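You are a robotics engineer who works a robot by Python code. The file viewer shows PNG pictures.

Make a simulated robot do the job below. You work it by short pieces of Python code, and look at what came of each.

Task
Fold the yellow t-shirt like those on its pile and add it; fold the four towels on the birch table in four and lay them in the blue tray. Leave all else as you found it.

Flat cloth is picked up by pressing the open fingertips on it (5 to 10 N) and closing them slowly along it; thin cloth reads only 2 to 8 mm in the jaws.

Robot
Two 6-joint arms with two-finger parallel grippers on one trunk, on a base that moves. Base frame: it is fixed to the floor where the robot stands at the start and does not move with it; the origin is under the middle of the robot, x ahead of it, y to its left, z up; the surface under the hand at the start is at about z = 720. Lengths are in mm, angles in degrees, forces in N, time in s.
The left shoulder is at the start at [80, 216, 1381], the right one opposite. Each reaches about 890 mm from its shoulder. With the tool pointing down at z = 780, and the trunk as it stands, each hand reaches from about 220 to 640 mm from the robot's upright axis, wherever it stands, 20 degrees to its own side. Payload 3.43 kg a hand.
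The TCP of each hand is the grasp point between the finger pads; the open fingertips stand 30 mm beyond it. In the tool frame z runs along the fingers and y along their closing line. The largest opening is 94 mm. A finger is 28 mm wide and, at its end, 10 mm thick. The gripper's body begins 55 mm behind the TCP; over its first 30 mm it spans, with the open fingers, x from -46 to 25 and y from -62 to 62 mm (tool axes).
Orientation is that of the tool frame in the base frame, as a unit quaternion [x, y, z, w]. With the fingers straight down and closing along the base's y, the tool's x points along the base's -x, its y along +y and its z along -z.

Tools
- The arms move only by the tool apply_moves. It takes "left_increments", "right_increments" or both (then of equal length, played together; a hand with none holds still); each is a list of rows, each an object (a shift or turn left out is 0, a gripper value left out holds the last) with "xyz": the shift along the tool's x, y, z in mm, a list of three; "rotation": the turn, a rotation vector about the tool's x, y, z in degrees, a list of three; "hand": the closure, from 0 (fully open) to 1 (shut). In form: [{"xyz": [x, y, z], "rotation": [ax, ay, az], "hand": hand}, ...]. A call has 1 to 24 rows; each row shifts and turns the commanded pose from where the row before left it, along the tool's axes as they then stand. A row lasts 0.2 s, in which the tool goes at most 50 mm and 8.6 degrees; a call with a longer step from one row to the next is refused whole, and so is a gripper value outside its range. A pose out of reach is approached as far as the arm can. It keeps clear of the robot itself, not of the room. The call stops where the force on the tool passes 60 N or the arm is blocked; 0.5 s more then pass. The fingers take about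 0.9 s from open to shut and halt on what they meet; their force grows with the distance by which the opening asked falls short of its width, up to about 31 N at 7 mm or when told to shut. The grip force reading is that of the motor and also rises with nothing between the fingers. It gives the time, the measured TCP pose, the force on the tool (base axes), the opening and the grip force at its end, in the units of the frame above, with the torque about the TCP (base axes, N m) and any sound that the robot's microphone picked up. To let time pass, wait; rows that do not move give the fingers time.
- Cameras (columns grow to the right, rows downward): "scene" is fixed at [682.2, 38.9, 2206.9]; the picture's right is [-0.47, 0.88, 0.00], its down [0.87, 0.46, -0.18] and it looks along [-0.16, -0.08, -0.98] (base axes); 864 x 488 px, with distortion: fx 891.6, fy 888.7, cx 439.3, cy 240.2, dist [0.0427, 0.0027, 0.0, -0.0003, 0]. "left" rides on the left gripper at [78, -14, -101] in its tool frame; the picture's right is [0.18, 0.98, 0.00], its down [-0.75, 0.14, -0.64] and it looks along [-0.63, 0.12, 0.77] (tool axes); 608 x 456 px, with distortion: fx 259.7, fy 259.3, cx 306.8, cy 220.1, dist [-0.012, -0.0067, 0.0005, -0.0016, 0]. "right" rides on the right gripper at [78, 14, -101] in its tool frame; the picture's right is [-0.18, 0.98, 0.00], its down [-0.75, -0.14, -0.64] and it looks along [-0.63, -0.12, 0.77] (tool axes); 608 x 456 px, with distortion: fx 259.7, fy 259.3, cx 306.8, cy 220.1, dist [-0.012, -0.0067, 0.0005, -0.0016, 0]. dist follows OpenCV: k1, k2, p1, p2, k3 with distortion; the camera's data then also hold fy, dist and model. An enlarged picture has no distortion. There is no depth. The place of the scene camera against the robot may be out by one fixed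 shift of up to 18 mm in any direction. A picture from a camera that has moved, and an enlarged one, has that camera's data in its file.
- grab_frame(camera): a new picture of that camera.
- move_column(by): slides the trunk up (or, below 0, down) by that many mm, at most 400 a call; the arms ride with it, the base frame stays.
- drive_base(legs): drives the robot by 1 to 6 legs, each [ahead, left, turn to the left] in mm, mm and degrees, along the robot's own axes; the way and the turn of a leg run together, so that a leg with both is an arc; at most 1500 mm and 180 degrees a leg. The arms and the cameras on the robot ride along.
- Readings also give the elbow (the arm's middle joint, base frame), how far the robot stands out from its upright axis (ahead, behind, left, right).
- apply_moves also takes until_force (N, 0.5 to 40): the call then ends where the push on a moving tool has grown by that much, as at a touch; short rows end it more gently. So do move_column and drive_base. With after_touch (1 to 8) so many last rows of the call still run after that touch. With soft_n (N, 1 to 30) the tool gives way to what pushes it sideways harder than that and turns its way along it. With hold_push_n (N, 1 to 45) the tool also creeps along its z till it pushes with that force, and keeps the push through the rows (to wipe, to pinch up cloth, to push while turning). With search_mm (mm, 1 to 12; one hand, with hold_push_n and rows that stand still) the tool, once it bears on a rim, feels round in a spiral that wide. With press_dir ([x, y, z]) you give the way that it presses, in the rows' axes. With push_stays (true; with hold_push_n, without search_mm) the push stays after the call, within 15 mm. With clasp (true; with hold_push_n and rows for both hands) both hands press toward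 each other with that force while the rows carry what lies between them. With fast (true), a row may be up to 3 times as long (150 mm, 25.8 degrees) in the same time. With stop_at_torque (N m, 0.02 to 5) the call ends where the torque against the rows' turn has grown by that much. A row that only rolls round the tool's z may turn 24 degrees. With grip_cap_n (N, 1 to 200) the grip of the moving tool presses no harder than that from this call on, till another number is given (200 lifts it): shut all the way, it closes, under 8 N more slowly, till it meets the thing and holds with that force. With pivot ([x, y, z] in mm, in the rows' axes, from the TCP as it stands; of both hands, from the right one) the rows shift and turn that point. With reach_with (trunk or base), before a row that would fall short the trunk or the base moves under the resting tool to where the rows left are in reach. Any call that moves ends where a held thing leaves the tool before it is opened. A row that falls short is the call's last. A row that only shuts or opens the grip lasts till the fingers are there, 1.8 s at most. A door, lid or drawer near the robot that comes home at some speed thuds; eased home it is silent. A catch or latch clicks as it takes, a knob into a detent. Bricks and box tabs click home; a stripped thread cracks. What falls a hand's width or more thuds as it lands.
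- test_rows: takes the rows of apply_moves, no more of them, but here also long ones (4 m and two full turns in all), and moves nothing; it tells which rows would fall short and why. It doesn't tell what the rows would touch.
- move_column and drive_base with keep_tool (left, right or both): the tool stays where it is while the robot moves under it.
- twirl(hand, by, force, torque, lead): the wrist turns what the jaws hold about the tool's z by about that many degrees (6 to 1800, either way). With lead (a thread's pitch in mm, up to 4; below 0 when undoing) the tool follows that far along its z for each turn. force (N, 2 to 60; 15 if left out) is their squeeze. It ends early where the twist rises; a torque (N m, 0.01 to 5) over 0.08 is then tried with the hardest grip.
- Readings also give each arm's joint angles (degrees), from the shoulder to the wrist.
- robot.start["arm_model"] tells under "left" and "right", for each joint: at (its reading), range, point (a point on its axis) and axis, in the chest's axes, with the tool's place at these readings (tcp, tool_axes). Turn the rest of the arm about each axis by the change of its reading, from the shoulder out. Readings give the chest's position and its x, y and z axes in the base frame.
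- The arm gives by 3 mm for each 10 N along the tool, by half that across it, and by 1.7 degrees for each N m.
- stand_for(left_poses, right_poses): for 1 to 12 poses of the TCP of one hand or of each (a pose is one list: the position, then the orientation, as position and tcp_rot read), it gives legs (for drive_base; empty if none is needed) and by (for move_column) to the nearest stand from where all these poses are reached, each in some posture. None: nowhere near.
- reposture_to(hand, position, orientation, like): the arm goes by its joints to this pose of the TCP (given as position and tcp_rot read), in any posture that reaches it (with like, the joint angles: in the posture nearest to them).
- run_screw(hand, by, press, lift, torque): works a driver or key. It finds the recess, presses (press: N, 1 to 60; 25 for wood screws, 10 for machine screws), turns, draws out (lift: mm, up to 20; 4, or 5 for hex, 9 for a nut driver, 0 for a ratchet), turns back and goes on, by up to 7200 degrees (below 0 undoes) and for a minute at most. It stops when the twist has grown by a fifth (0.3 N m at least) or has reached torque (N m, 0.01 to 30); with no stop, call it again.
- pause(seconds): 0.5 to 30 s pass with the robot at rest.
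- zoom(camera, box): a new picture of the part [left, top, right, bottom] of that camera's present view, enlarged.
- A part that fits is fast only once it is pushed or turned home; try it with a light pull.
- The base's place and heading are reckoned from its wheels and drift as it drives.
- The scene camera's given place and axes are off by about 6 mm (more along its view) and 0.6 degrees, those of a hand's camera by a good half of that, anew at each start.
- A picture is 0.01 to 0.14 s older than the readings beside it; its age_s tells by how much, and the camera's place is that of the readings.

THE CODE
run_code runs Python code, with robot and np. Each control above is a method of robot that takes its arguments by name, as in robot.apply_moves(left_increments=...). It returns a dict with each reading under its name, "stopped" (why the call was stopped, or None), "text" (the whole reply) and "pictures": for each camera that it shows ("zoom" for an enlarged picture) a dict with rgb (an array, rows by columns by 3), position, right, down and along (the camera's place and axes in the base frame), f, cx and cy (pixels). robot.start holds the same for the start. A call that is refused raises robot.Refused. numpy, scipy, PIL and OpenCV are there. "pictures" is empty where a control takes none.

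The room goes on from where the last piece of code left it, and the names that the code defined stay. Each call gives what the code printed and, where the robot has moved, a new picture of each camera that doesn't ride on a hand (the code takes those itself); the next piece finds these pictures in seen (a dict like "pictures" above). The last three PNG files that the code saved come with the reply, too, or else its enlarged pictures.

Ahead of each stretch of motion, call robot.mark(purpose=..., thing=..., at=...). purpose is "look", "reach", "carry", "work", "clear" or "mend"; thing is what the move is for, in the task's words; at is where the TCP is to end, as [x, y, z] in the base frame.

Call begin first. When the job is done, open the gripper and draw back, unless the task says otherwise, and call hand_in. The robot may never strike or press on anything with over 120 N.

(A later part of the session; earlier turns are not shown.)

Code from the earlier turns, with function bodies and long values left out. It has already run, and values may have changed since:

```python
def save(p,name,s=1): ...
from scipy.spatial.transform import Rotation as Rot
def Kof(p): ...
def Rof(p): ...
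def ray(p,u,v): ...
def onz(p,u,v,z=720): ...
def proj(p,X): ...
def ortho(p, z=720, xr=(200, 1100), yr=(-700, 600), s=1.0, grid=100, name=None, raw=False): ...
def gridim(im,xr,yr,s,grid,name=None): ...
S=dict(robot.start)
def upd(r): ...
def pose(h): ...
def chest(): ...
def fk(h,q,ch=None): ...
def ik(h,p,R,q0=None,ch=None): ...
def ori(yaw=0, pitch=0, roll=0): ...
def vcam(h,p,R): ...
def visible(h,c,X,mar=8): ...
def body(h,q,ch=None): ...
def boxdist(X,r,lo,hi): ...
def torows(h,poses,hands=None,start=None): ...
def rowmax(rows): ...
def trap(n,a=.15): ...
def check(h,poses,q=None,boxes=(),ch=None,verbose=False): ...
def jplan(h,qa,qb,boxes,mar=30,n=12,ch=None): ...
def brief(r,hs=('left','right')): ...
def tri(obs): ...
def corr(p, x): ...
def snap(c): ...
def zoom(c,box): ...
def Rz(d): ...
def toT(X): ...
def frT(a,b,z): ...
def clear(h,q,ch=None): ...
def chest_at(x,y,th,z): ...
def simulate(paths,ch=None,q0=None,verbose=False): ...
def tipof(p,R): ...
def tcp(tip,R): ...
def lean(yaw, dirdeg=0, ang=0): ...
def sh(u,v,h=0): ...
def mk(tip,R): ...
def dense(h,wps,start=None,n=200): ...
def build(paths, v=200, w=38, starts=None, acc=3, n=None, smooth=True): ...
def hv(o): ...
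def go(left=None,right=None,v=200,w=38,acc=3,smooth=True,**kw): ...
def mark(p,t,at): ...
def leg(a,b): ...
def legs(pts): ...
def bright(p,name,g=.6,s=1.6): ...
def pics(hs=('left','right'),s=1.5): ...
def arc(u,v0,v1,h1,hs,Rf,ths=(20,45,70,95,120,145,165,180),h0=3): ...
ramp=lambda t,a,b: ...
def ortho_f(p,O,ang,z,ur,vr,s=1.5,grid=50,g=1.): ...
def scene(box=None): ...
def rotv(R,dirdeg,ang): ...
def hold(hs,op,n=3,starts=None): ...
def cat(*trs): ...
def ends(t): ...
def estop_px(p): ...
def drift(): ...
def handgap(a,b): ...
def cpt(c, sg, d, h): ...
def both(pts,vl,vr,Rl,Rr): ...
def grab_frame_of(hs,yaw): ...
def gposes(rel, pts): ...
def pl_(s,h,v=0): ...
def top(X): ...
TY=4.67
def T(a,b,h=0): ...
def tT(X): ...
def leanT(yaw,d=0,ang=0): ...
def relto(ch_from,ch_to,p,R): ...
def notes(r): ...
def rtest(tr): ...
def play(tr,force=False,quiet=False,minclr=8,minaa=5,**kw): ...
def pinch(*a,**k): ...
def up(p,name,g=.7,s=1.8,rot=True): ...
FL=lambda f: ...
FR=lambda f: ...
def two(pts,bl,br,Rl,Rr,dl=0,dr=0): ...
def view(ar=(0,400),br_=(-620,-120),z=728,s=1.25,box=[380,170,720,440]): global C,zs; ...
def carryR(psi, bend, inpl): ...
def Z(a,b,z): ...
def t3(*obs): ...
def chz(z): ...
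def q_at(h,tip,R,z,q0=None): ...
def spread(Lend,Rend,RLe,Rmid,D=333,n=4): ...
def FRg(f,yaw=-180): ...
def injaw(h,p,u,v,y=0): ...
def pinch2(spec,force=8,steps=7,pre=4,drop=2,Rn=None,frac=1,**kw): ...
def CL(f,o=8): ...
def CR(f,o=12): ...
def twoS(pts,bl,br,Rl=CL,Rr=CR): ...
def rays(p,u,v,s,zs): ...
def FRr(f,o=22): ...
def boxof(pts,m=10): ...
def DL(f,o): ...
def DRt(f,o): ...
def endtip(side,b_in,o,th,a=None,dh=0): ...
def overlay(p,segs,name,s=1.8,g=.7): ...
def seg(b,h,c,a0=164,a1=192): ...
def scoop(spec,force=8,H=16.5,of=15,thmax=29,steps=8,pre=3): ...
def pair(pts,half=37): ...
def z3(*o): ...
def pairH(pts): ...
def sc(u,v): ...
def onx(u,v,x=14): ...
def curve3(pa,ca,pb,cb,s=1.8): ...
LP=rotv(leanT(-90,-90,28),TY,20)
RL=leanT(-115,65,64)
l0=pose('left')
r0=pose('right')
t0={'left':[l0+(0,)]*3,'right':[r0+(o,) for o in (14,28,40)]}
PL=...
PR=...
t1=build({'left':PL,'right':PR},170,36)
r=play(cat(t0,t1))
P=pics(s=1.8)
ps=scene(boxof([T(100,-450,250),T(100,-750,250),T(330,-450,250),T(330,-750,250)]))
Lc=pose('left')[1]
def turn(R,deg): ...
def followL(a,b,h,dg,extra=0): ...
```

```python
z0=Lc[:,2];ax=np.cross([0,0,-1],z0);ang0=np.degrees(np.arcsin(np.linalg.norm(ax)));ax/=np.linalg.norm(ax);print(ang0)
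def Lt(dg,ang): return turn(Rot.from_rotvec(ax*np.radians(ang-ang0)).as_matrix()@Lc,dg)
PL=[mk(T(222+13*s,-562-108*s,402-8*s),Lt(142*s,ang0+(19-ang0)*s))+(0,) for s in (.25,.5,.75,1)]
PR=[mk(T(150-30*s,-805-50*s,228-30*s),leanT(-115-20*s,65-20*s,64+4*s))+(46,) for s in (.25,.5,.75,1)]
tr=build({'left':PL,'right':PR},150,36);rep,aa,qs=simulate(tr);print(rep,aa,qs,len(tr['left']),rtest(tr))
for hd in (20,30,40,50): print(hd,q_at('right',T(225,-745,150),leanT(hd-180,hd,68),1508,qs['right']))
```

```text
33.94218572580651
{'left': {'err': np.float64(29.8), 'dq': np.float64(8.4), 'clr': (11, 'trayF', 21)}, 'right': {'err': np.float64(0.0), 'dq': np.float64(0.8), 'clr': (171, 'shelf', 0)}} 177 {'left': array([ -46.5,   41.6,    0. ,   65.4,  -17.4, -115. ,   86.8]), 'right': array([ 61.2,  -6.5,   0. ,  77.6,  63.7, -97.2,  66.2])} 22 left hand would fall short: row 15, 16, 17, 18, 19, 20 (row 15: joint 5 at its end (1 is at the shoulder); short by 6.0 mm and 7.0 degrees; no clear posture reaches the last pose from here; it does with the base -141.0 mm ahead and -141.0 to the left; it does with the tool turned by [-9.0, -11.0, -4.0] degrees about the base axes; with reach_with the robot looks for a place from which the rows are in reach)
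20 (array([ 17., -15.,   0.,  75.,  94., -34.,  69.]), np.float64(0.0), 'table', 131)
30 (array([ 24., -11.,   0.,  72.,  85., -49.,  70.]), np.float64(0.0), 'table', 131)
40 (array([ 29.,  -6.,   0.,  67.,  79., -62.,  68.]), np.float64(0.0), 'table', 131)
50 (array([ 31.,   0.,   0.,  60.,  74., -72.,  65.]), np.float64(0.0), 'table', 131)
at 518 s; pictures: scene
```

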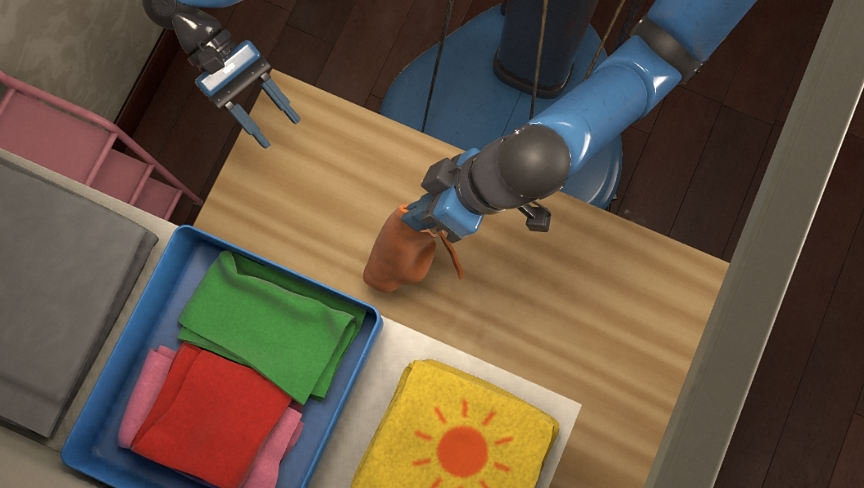

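```python
def Lt2(dg,ang,dd):
    a2=Rot.from_euler('z',dd,degrees=True).apply(ax)
    Rv=Rot.from_rotvec(-ax*np.radians(ang0)).as_matrix()@Lc
    return turn(Rot.from_rotvec(a2*np.radians(ang)).as_matrix()@Rv,dg)
PL=[mk(T(222+4*s,-562-165*s,402-19*s),Lt2(132*s,ang0+(24-ang0)*s,-14*s))+(0,) for s in (.25,.5,.75,1)]
PR=[mk(T(150-62*s,-805-75*s,228-30*s),leanT(-115-27*s,65-27*s,64+4*s))+(46,) for s in (.25,.5,.75,1)]
tr=build({'left':PL,'right':PR},150,36);rep,aa,qs=simulate(tr);print(rep,aa,qs,len(tr['left']),rtest(tr))
mark('work','orange towel',PL[-1][0])
r=play(tr);brief(r)
P=pics(s=1.8);up(P['right'],'b.png',g=.7);up(P['left'],'a.png',g=.7)
ps=scene(boxof([T(60,-620,250),T(60,-900,250),T(330,-620,250),T(330,-900,250)]));up(ps,'c.png',g=.8,s=1.3)
```

```text
{'left': {'err': np.float64(0.0), 'dq': np.float64(8.6), 'clr': (50, 'trayF', 20)}, 'right': {'err': np.float64(0.0), 'dq': np.float64(1.4), 'clr': (172, 'shelf', 0)}} 141 {'left': array([ -54. ,   43.8,    0. ,   60.9,  -23.8, -113.3,   83.3]), 'right': array([ 71. ,  -8.8,   0. ,  79.9,  62.6, -99.5,  64.9])} 21 every row is in reach
{'left': (0.0, 8.6, (50, 'trayF', 20)), 'right': (0.0, 1.4, (172, 'shelf', 0))} arms 141 rows 21
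t 525.4 stopped None
  left [ 522.2 -257.3 1131. ] F [0.5, 1.6, 0.8] open 2.8 g 30.8 q [ -54.    44.     0.    60.8  -23.9 -113.4   83.2]
  right [ 381.3 -429.3  928.7] F [1.6, -0.5, 0.1] open 45.6 g 0.0 q [ 71.   -8.8   0.   79.8  62.4 -99.6  65. ]
  chest [37.9, -102.1, 1508.1]
at 527 s; pictures: scene, b.png, a.png, c.png
```

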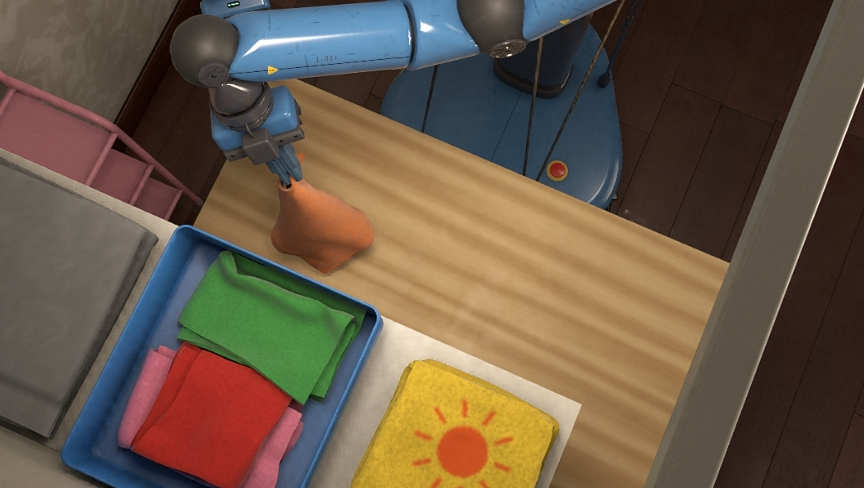

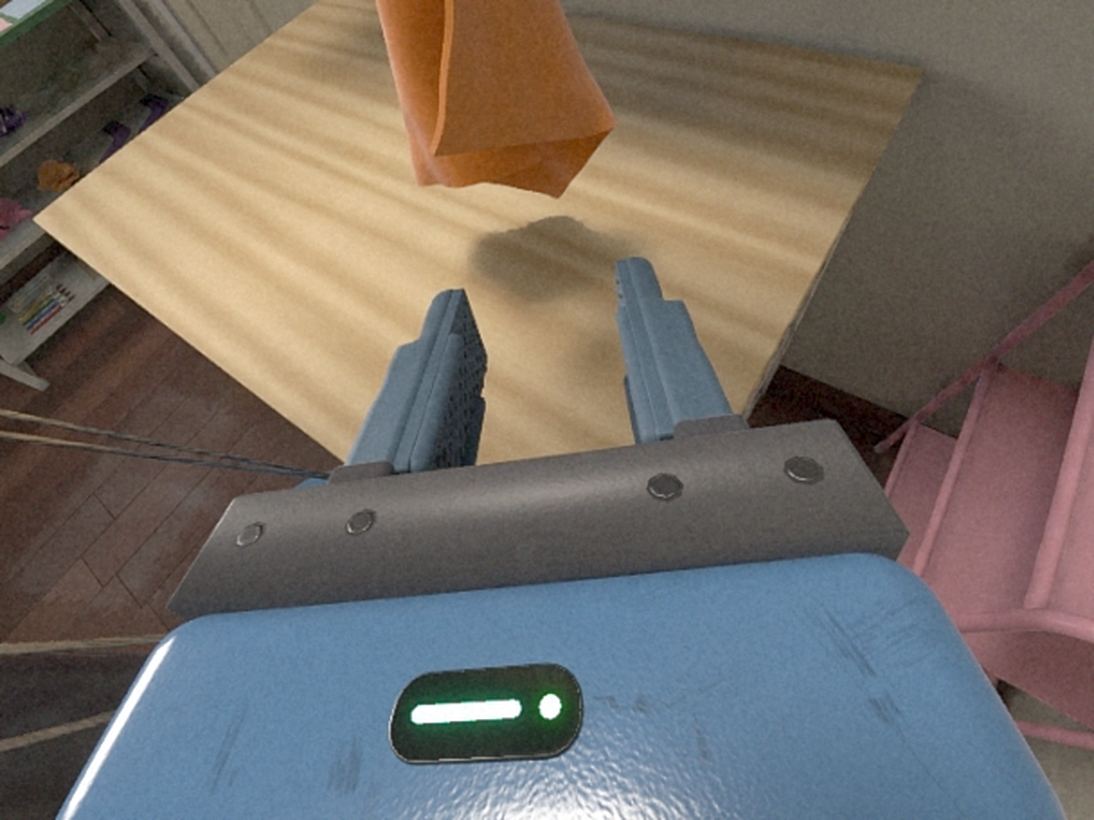

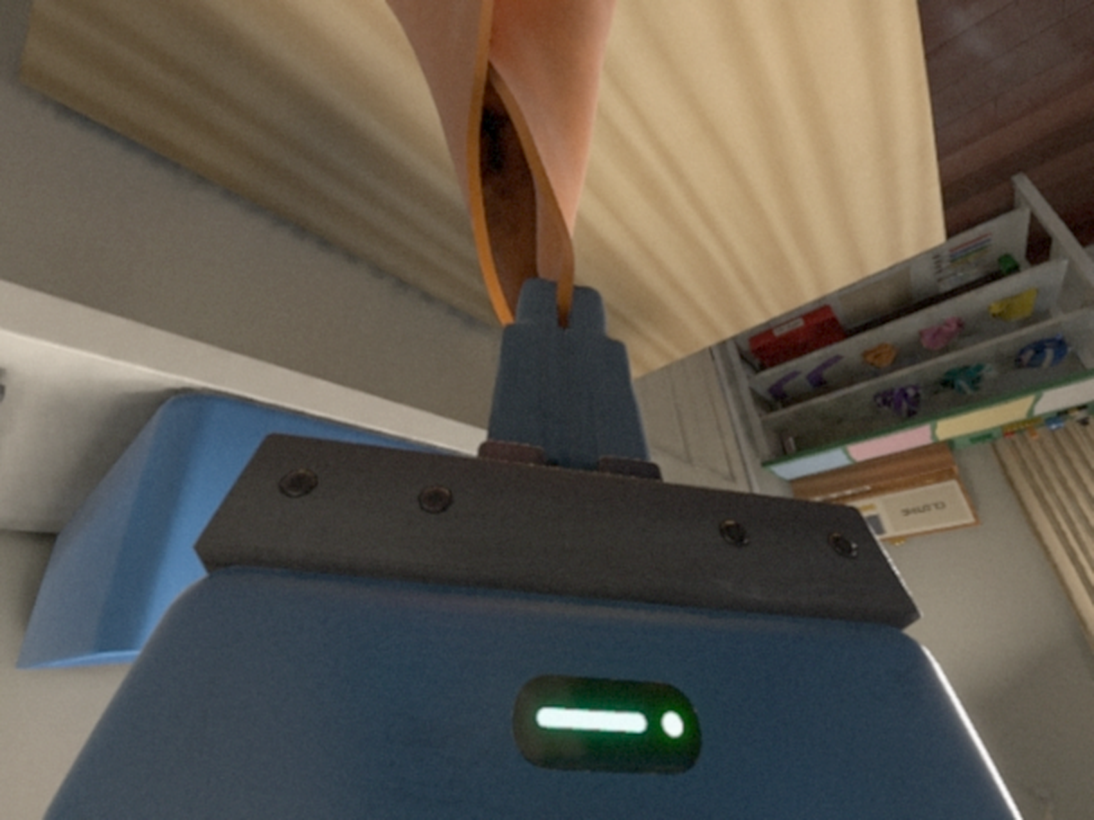

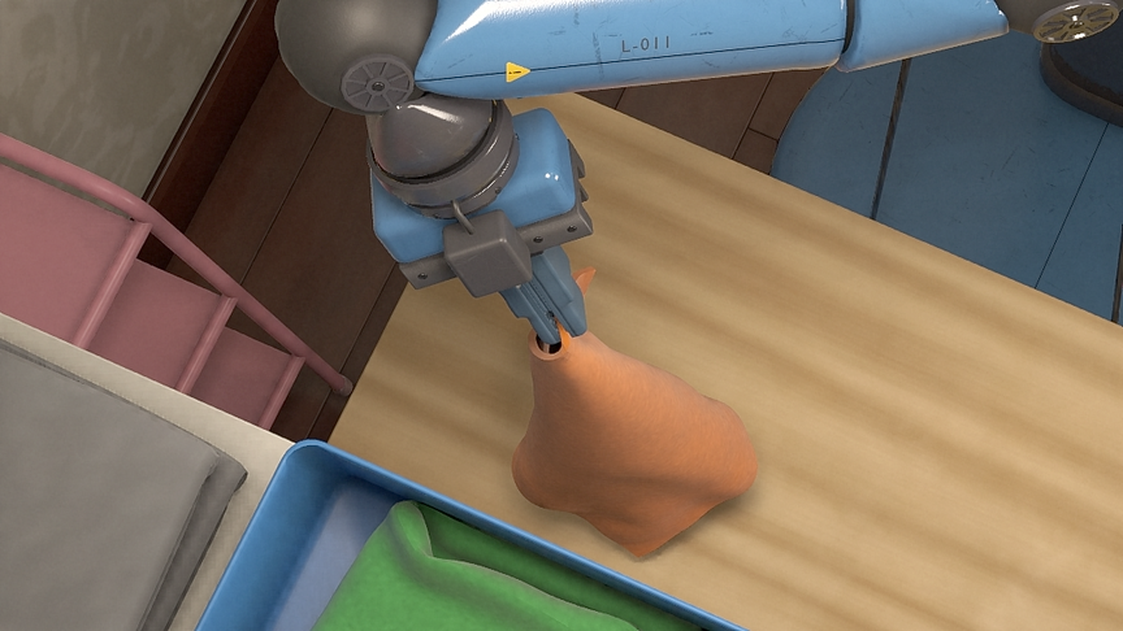

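```python
zr=zoom('right',[190,0,360,125]);up(zr,'b.png',g=.7,s=1.8)
ps=scene(boxof([T(110,-680,200),T(110,-820,200),T(300,-680,200),T(300,-820,200)]));up(ps,'c.png',g=.8,s=1.3)
print(t3((P['right'],433,154,1.8),(scene(boxof([T(60,-620,250),T(60,-900,250),T(330,-620,250),T(330,-900,250)])),595,268,1.3)))
```

```text
(array([ 149.3, -769.5,  187.3]), [1.9, 1.9])
at 527 s; pictures: b.png, c.png
```

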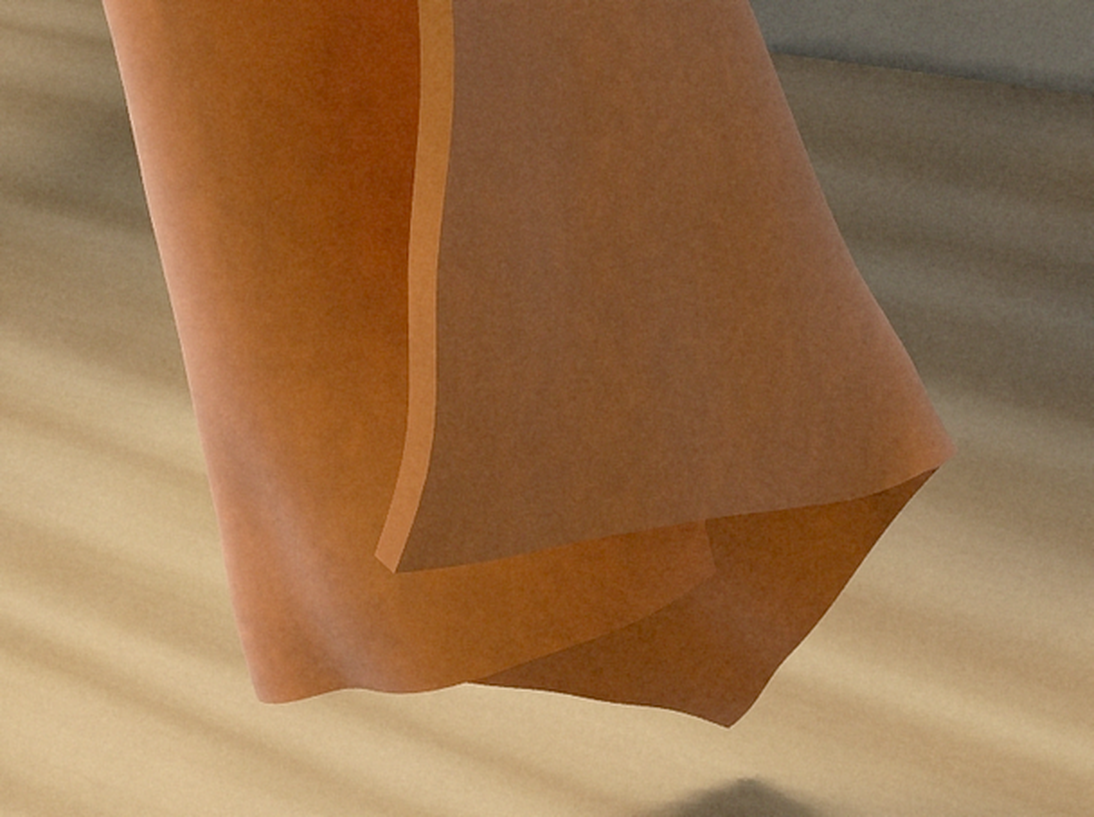

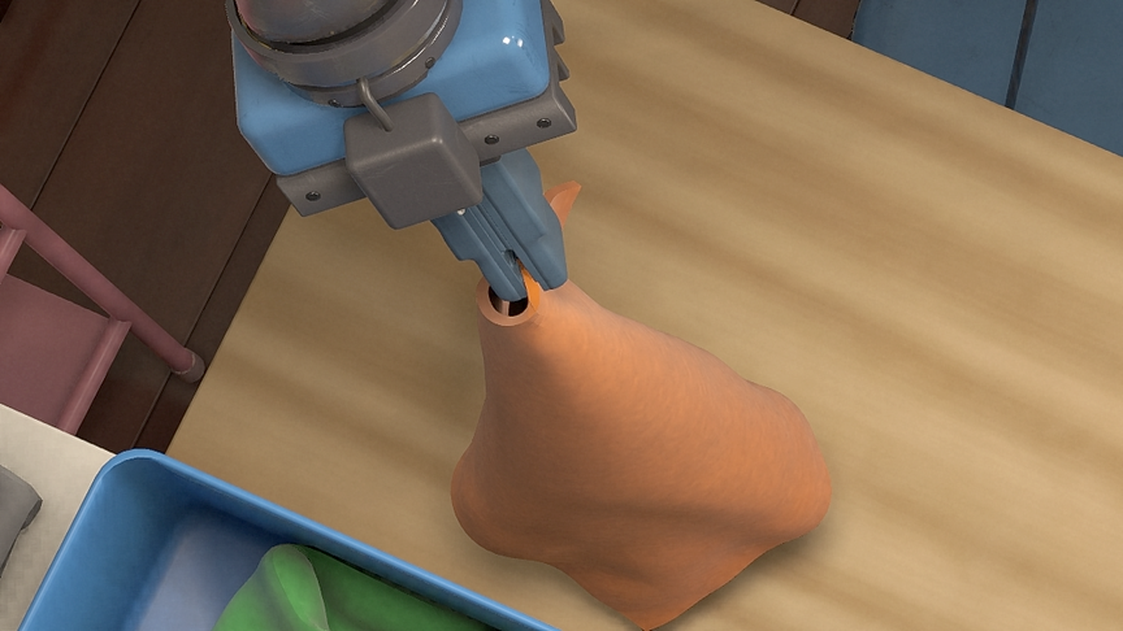

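```python
X,e=t3((zr,386,563,1.8),(ps,577,184,1.3));print('C1',X,e)
Xb,e=t3((zr,728,727,1.8),(ps,648,629,1.3));print('bottom',Xb,e)
Xf,e=t3((zr,955,452,1.8),(ps,451,495,1.3));print('right fold',Xf,e)
tl=tT(tipof(*pose('left')));print(tl,np.linalg.norm(X-tl),np.linalg.norm(Xb-tl))
for uv in [(500,553),(620,532),(750,515)]: print(rays(zr,*uv,1.8,[870,880,890,900]))
for uv in [(420,450),(422,300),(437,100)]: print('edge',rays(zr,*uv,1.8,[915,930,950,970]))
```

```text
C1 [ 152.2 -772.6  185.1] [1.1, 1.1]
bottom [ 293.3 -696.    20.9] [0.9, 0.9]
right fold [ 283.1 -779.3  120.5] [0.9, 0.9]
[ 226.4 -727.   383.6] 216.80610282091118 370.14068511152914
[array([ 197., -745.,  870.]), array([ 186., -757.,  880.]), array([ 176., -770.,  890.]), array([ 166., -782.,  900.])]
[array([ 208., -762.,  870.]), array([ 197., -773.,  880.]), array([ 187., -785.,  890.]), array([ 176., -796.,  900.])]
[array([ 220., -781.,  870.]), array([ 208., -791.,  880.]), array([ 197., -801.,  890.]), array([ 185., -811.,  900.])]
edge [array([ 163., -776.,  915.]), array([ 146., -797.,  930.]), array([ 124., -825.,  950.]), array([ 101., -853.,  970.])]
edge [array([ 191., -753.,  915.]), array([ 171., -777.,  930.]), array([ 144., -809.,  950.]), array([ 117., -840.,  970.])]
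edge [array([ 236., -719.,  915.]), array([ 210., -747.,  930.]), array([ 176., -784.,  950.]), array([ 141., -822.,  970.])]
at 527 s; pictures: none, as the robot has not moved
```

```python
C1=T(*X);RG=leanT(16-180,16,69)
tg=C1+27*RG[:,2]+9*RG[:,0]+4*RG[:,1]
print(tT(tg),q_at('right',tg,RG,1508))
pre=tg-52*RG[:,2]
PR=[mk(T(100,-825,203),leanT(-154,26,69))+(46,),mk(pre,RG)+(46,)]
mark('reach','orange towel',tcp(tg,RG))
r=go(right=PR,v=130);brief(r,('right',))
P=pics(s=1.8);up(P['right'],'b.png',g=.7)
ps=scene(boxof([T(110,-680,200),T(110,-820,200),T(300,-680,200),T(300,-820,200)]));up(ps,'c.png',g=.8,s=1.3)
```

```text
[ 180.6 -768.6  183.8] (array([ 26., -24.,   0.,  88.,  88., -39.,  74.]), np.float64(0.0), 'table', 163)
{'right': (0.0, 12.1, (181, 'table', 0))} arms 126 rows 7
Traceback (most recent call last):
  File "code216", line 8, in <module>
    r=go(right=PR,v=130);brief(r,('right',))
  File "code16", line 45, in go
    return play(build(paths,v,w,acc=acc,smooth=smooth),**kw)
  File "code56", line 11, in play
    if not force and (any(r['err']>4 or r['clr'][0]<minclr or r['dq']>22 for r in rep.values()) or aa<minaa or 'every row' not in txt): raise Exception('path check failed: '+txt)
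                                                                                                                                        ^^^^^^^^^^^^^^^^^^^^^^^^^^^^^^^^^^^^^^^^^^
Exception: path check failed: right hand would fall short: row 2, 3, 4, 5, 6, 7 (row 2: the arm would meet the robot's body; short by 6.0 mm and 1.0 degrees; no clear posture reaches the last pose from here; it does with the base 100.0 mm ahead and 0.0 to the left; it does with the tool turned by [15.0, -17.0, 20.0] degrees about the base axes; with reach_with the robot looks for a place from which the rows are in reach)
at 527 s; pictures: scene
```

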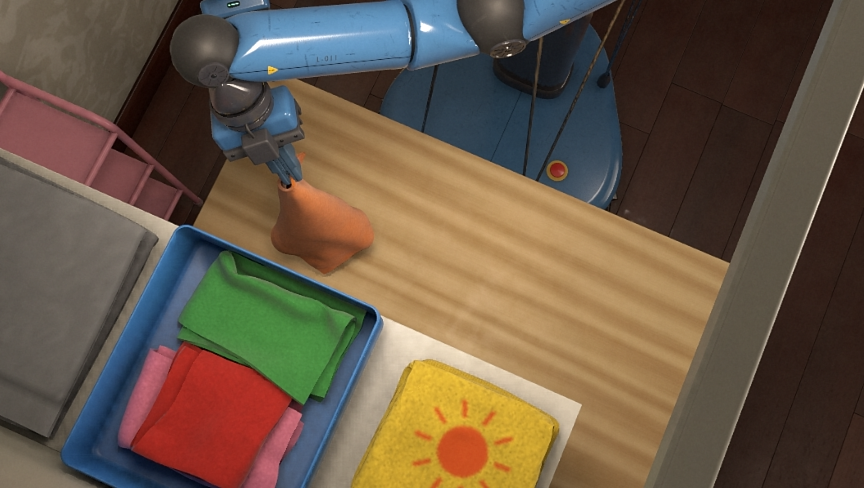

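```python
def ok(h,poses):
    t=robot.test_rows(**{h+'_increments':torows(h,[x[:2] for x in poses])})['text'];return 'every row' in t
for da,db in [(0,0),(25,0),(25,20),(25,-20),(40,0)]:
    res=[]
    for hd in (10,18,26,34):
        for ln in (58,68):
            R=leanT(hd-180,hd,ln);c=C1+T(da,db)-T(0,0);g=c+27*R[:,2]+9*R[:,0]+4*R[:,1]
            res.append((hd,ln,int(ok('right',[mk(g-45*R[:,2],R)])),int(ok('right',[mk(g,R)]))))
    print(da,db,res)
```

```text
0 0 [(10, 58, 0, 0), (10, 68, 0, 0), (18, 58, 0, 0), (18, 68, 0, 0), (26, 58, 0, 0), (26, 68, 0, 0), (34, 58, 0, 0), (34, 68, 0, 0)]
25 0 [(10, 58, 0, 0), (10, 68, 0, 0), (18, 58, 0, 0), (18, 68, 0, 0), (26, 58, 0, 0), (26, 68, 0, 0), (34, 58, 0, 0), (34, 68, 0, 0)]
25 20 [(10, 58, 0, 0), (10, 68, 0, 0), (18, 58, 0, 0), (18, 68, 0, 0), (26, 58, 0, 0), (26, 68, 0, 0), (34, 58, 0, 0), (34, 68, 0, 0)]
25 -20 [(10, 58, 0, 0), (10, 68, 0, 0), (18, 58, 0, 0), (18, 68, 0, 0), (26, 58, 0, 0), (26, 68, 0, 0), (34, 58, 0, 0), (34, 68, 0, 1)]
40 0 [(10, 58, 0, 0), (10, 68, 0, 0), (18, 58, 0, 0), (18, 68, 0, 0), (26, 58, 0, 0), (26, 68, 0, 0), (34, 58, 0, 0), (34, 68, 0, 1)]
at 527 s; pictures: scene
```

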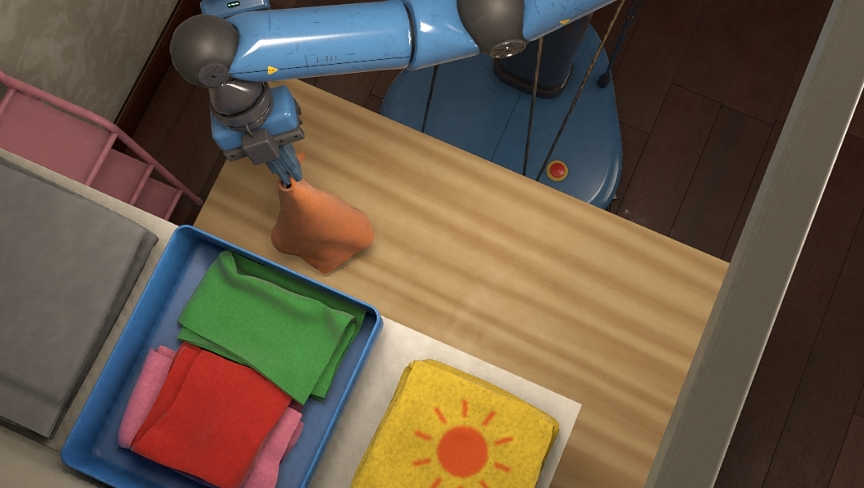

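```python
def txt(h,poses): return robot.test_rows(**{h+'_increments':torows(h,[x[:2] for x in poses])})['text']
for tip,hd,ln in [(T(180,-768,184),34,68),(T(180,-768,184),45,68),(T(140,-800,195),45,68),(T(200,-768,184),30,68),(T(220,-768,184),26,68),(T(240,-768,184),20,68),(T(260,-768,184),15,68),(T(180,-768,184),34,80),(T(180,-768,184),25,45),(T(180,-768,184),15,35)]:
    R=leanT(hd-180,hd,ln);print(tT(tip),hd,ln,q_at('right',tip,R,1508)[0],txt('right',[mk(tip,R)])[:330])
```

```text
[ 180. -768.  184.] 34 68 [ 37. -16.   0.  83.  75. -65.  74.] right hand would fall short: row 1 (row 1: the arm would meet the robot's body; short by 96.0 mm and 2.0 degrees; no clear posture reaches the last pose from here; it does with the base 0.0 mm ahead and 100.0 to the left; it does with the tool turned by [4.0, 4.0, 14.0] degrees about the base axes; with reach_with the robot look
[ 180. -768.  184.] 45 68 [ 39. -10.   0.  78.  71. -77.  71.] every row is in reach
[ 140. -800.  195.] 45 68 [ 51. -12.   0.  82.  67. -88.  69.] every row is in reach
[ 200. -768.  184.] 30 68 [ 33. -16.   0.  83.  78. -58.  76.] right hand would fall short: row 1 (row 1: the arm would meet the robot's body; short by 109.0 mm and 5.0 degrees; another posture of the arm reaches the last pose; with reach_with the robot looks for a place from which the rows are in reach)
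[ 220. -768.  184.] 26 68 [ 28. -15.   0.  82.  80. -50.  78.] right hand would fall short: row 1 (row 1: the arm would meet the robot's body; short by 124.0 mm and 9.0 degrees; another posture of the arm reaches the last pose; with reach_with the robot looks for a place from which the rows are in reach)
[ 240. -768.  184.] 20 68 [ 22. -15.   0.  82.  83. -39.  81.] right hand would fall short: row 1 (row 1: the arm would meet the robot's body; short by 145.0 mm and 14.0 degrees; another posture of the arm reaches the last pose; with reach_with the robot looks for a place from which the rows are in reach)
[ 260. -768.  184.] 15 68 [ 16. -14.   0.  81.  85. -29.  83.] right hand would fall short: row 1 (row 1: the arm would meet the robot's body; short by 161.0 mm and 18.0 degrees; another posture of the arm reaches the last pose; with reach_with the robot looks for a place from which the rows are in reach)
[ 180. -768.  184.] 34 80 [ 41. -12.   0.  70.  89. -72.  59.] every row is in reach
[ 180. -768.  184.] 25 45 [ 21. -21.   0. 102.  39. -54. 117.] right hand would fall short: row 1 (row 1: the arm would meet the robot's body; short by 128.0 mm and 22.0 degrees; another posture of the arm reaches the last pose; with reach_with the robot looks for a place from which the rows are in reach)
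[ 180. -768.  184.] 15 35 [ 11. -20.   0. 106.  18. -55. 148.] right hand would fall short: row 1 (row 1: the arm would meet the robot's body; short by 139.0 mm and 35.0 degrees; another posture of the arm reaches the last pose; with reach_with the robot looks for a place from which the rows are in reach)
at 527 s; pictures: scene
```

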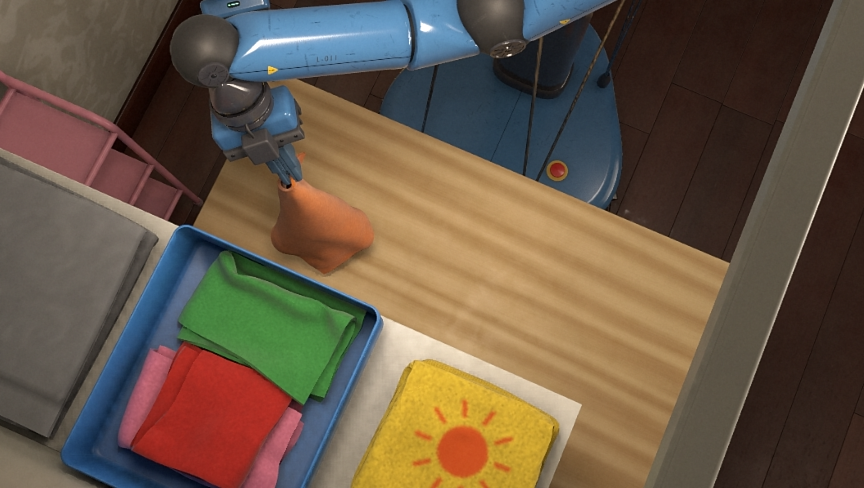

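```python
def plan(hd,ln,da=0,db=0,dh=0):
    R=leanT(hd-180,hd,ln);c=C1+T(da,db,dh)-T(0,0,0);g=c+27*R[:,2]+2*R[:,0]+4*R[:,1];pre=g-40*R[:,2];t0=tipof(*pose('right'))
    return [mk(t0+(pre-t0)*.4+T(6,-6)-T(0,0),leanT(34-180,34,68+(ln-68)*.75)),mk(t0+(pre-t0)*.8,leanT((hd+6)-180,hd+6,ln)),mk(pre,R),mk(g,R)]
for da in (0,20):
  for ln in (84,92,100):
    print(da,ln,[(hd,int(ok('right',plan(hd,ln,da))),q_at('right',tipof(*plan(hd,ln,da)[2]),plan(hd,ln,da)[2][1],1508)[0][[0,1,4,5]].astype(int).tolist()) for hd in (5,12,20,28)])
```

```text
0 84 [(5, 0, [26, -27, 132, -45]), (12, 0, [39, -24, 112, -57]), (20, 0, [47, -20, 99, -69]), (28, 0, [51, -16, 92, -78])]
0 92 [(5, 0, [27, -22, 141, -57]), (12, 0, [40, -19, 121, -67]), (20, 0, [48, -16, 107, -76]), (28, 1, [51, -11, 99, -84])]
0 100 [(5, 1, [26, -15, 148, -71]), (12, 1, [39, -12, 129, -78]), (20, 1, [47, -8, 115, -85]), (28, 1, [50, -3, 105, -92])]
20 84 [(5, 0, [21, -25, 137, -41]), (12, 0, [34, -22, 116, -52]), (20, 0, [42, -19, 103, -64]), (28, 0, [46, -14, 94, -74])]
20 92 [(5, 0, [22, -20, 146, -54]), (12, 0, [34, -17, 126, -63]), (20, 1, [42, -14, 111, -72]), (28, 1, [46, -9, 102, -80])]
20 100 [(5, 1, [21, -13, 152, -69]), (12, 1, [33, -10, 134, -75]), (20, 1, [41, -6, 119, -82]), (28, 1, [46, -1, 109, -89])]
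at 527 s; pictures: scene
```

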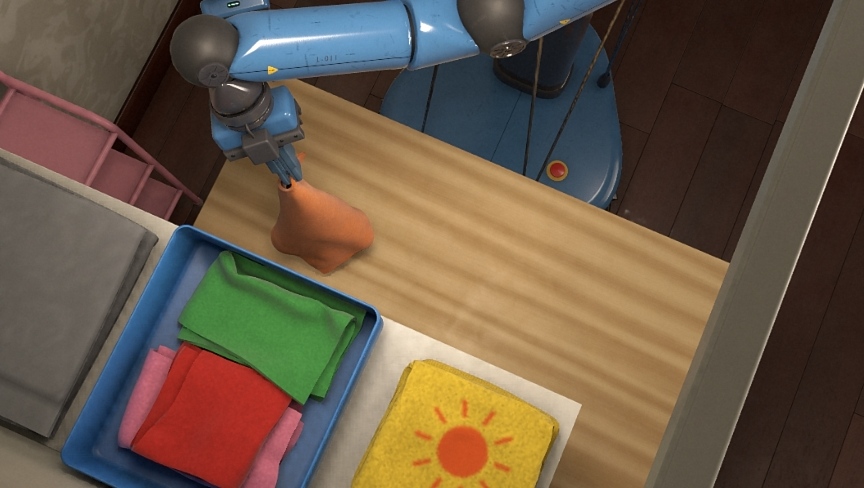

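```python
PR=[x+(46,) for x in plan(12,100)];RG=PR[-1][1]
mark('reach','orange towel',PR[-1][0])
r=go(right=PR[:3],v=130,w=34);brief(r,('right',))
P=pics(s=1.8);up(P['right'],'b.png',g=.7)
ps=scene(boxof([T(110,-680,200),T(110,-820,200),T(300,-680,200),T(300,-820,200)]));up(ps,'c.png',g=.8,s=1.3)
```

```text
{'right': (0.0, 12.2, (89, 'table', 9))} arms 142 rows 10
t 529.3 stopped None
  right [ 417.2 -313.8  900.5] F [1.7, -2.9, -0.4] open 45.6 g 0.1 q [ 38.6 -12.5   0.   47.3 129.  -77.8  26.9]
  chest [37.5, -101.7, 1508.1]
at 531 s; pictures: scene, a.png, b.png, c.png
```

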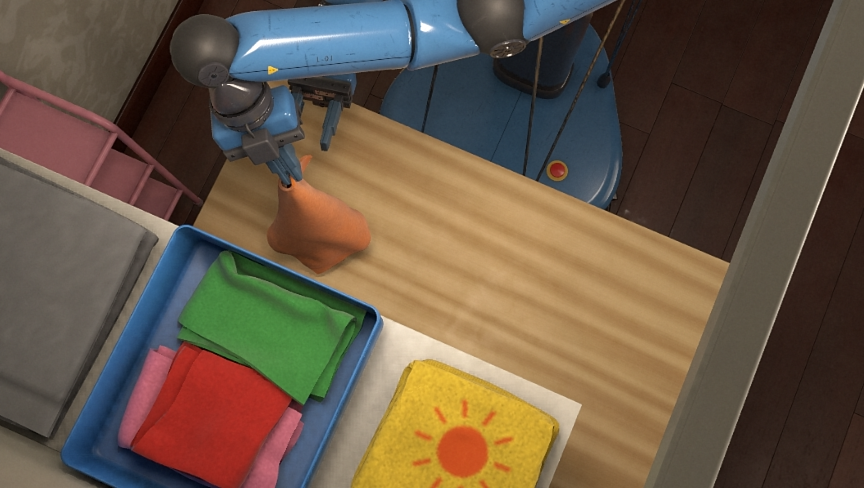

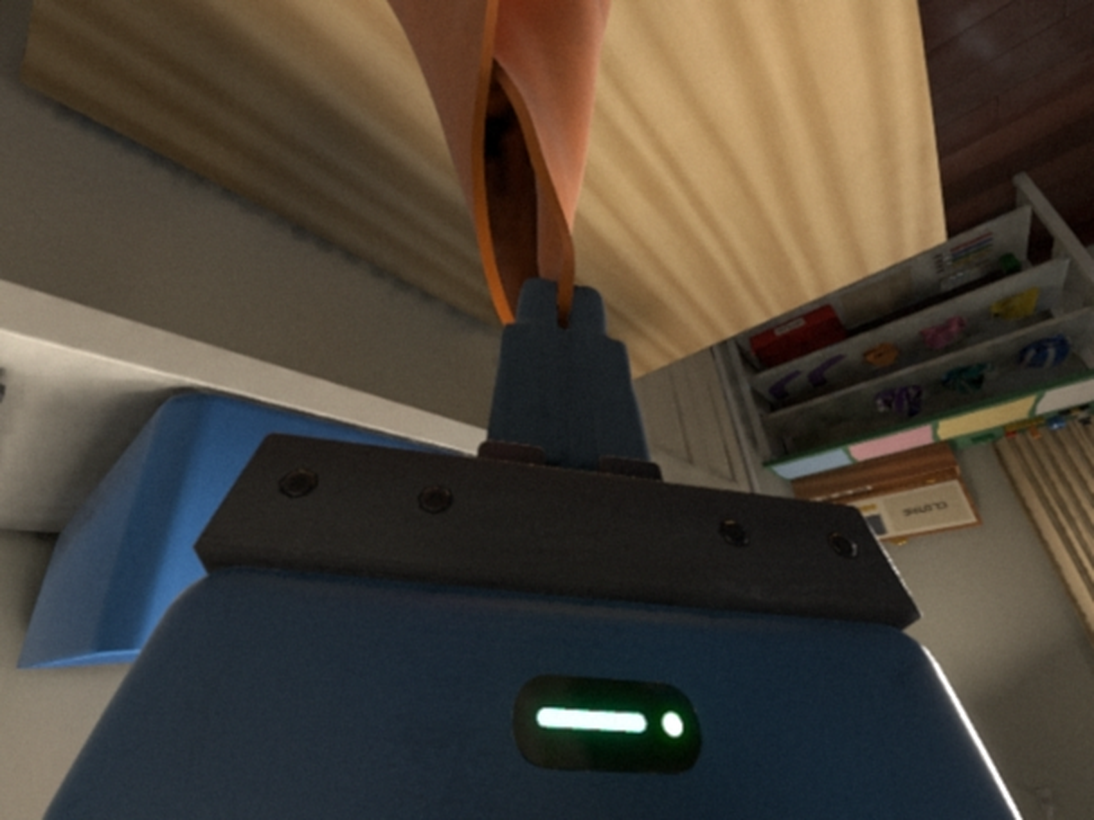

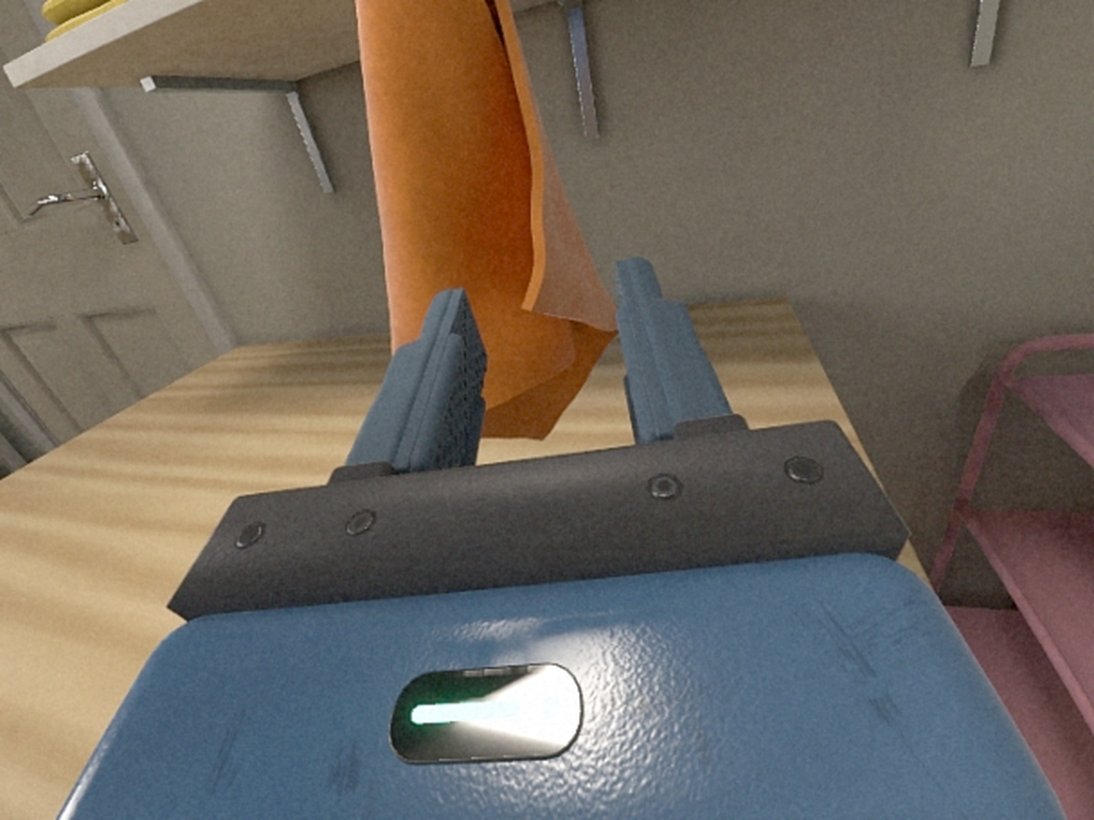

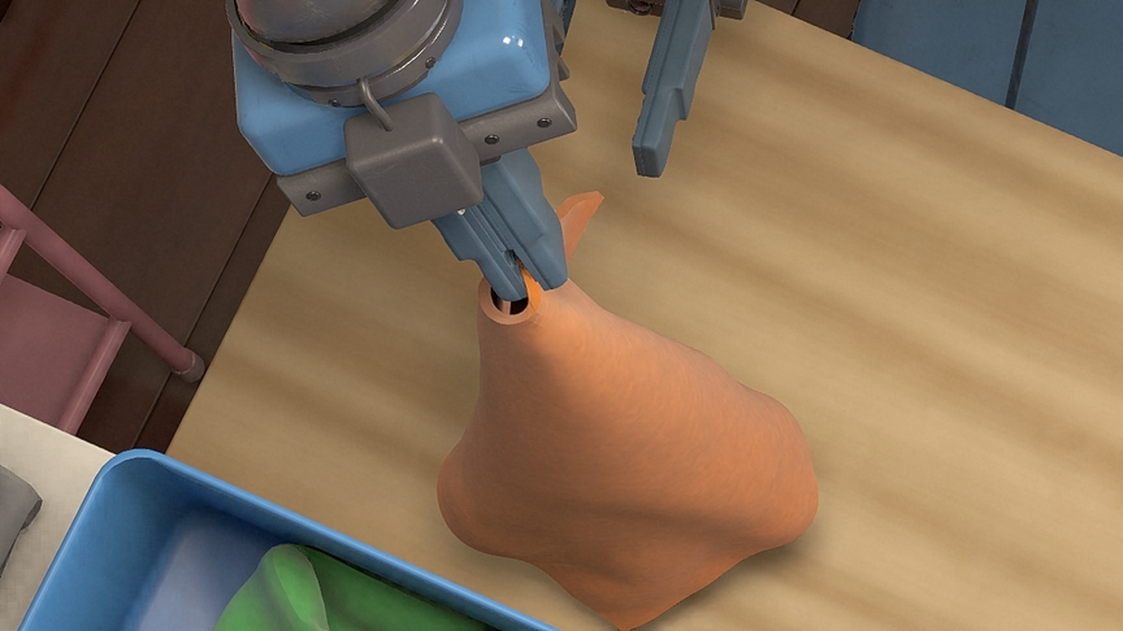

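```python
X,e=t3((P['right'],527,308,1.8),(ps,601,195,1.3));Pp,Rp=pose('right');print(X,e,'in jaw',(Rp.T@(T(*X)-tipof(Pp,Rp))).round(1))
if e[0]<4 and np.linalg.norm(T(*X)-C1)<16:
    tg=T(*X)+27*RG[:,2]+1*RG[:,0]+3*RG[:,1]
    mark('reach','orange towel',tcp(tg,RG))
    t1=build({'right':[mk(tg,RG)+(46,)]},70,30)
    e1=ends(t1)['right'];t2={'right':[e1+(o,) for o in (30,15,0,0,0)]}
    r=play(cat(t1,t2));brief(r,('right',))
    P=pics(s=1.8);up(P['right'],'b.png',g=.7)
    zr=zoom('right',[220,90,390,220]);up(zr,'c.png',g=.7,s=1.6)
```

```text
[ 152.5 -763.7  184.7] [2.8, 2.8] in jaw [ -3.9 -12.8  15. ]
{'right': (0.0, 4.5, (89, 'table', 0))} arms 152 rows 11
t 534.1 stopped None
  right [ 455.2 -292.4  904.3] F [1.9, -2.3, -0.3] open 3.1 g 31.2 q [ 21.8 -10.4   0.   47.6 143.8 -69.   20.8]
  chest [37.9, -102.1, 1508.0]
at 535 s; pictures: scene, a.png, b.png, c.png
```

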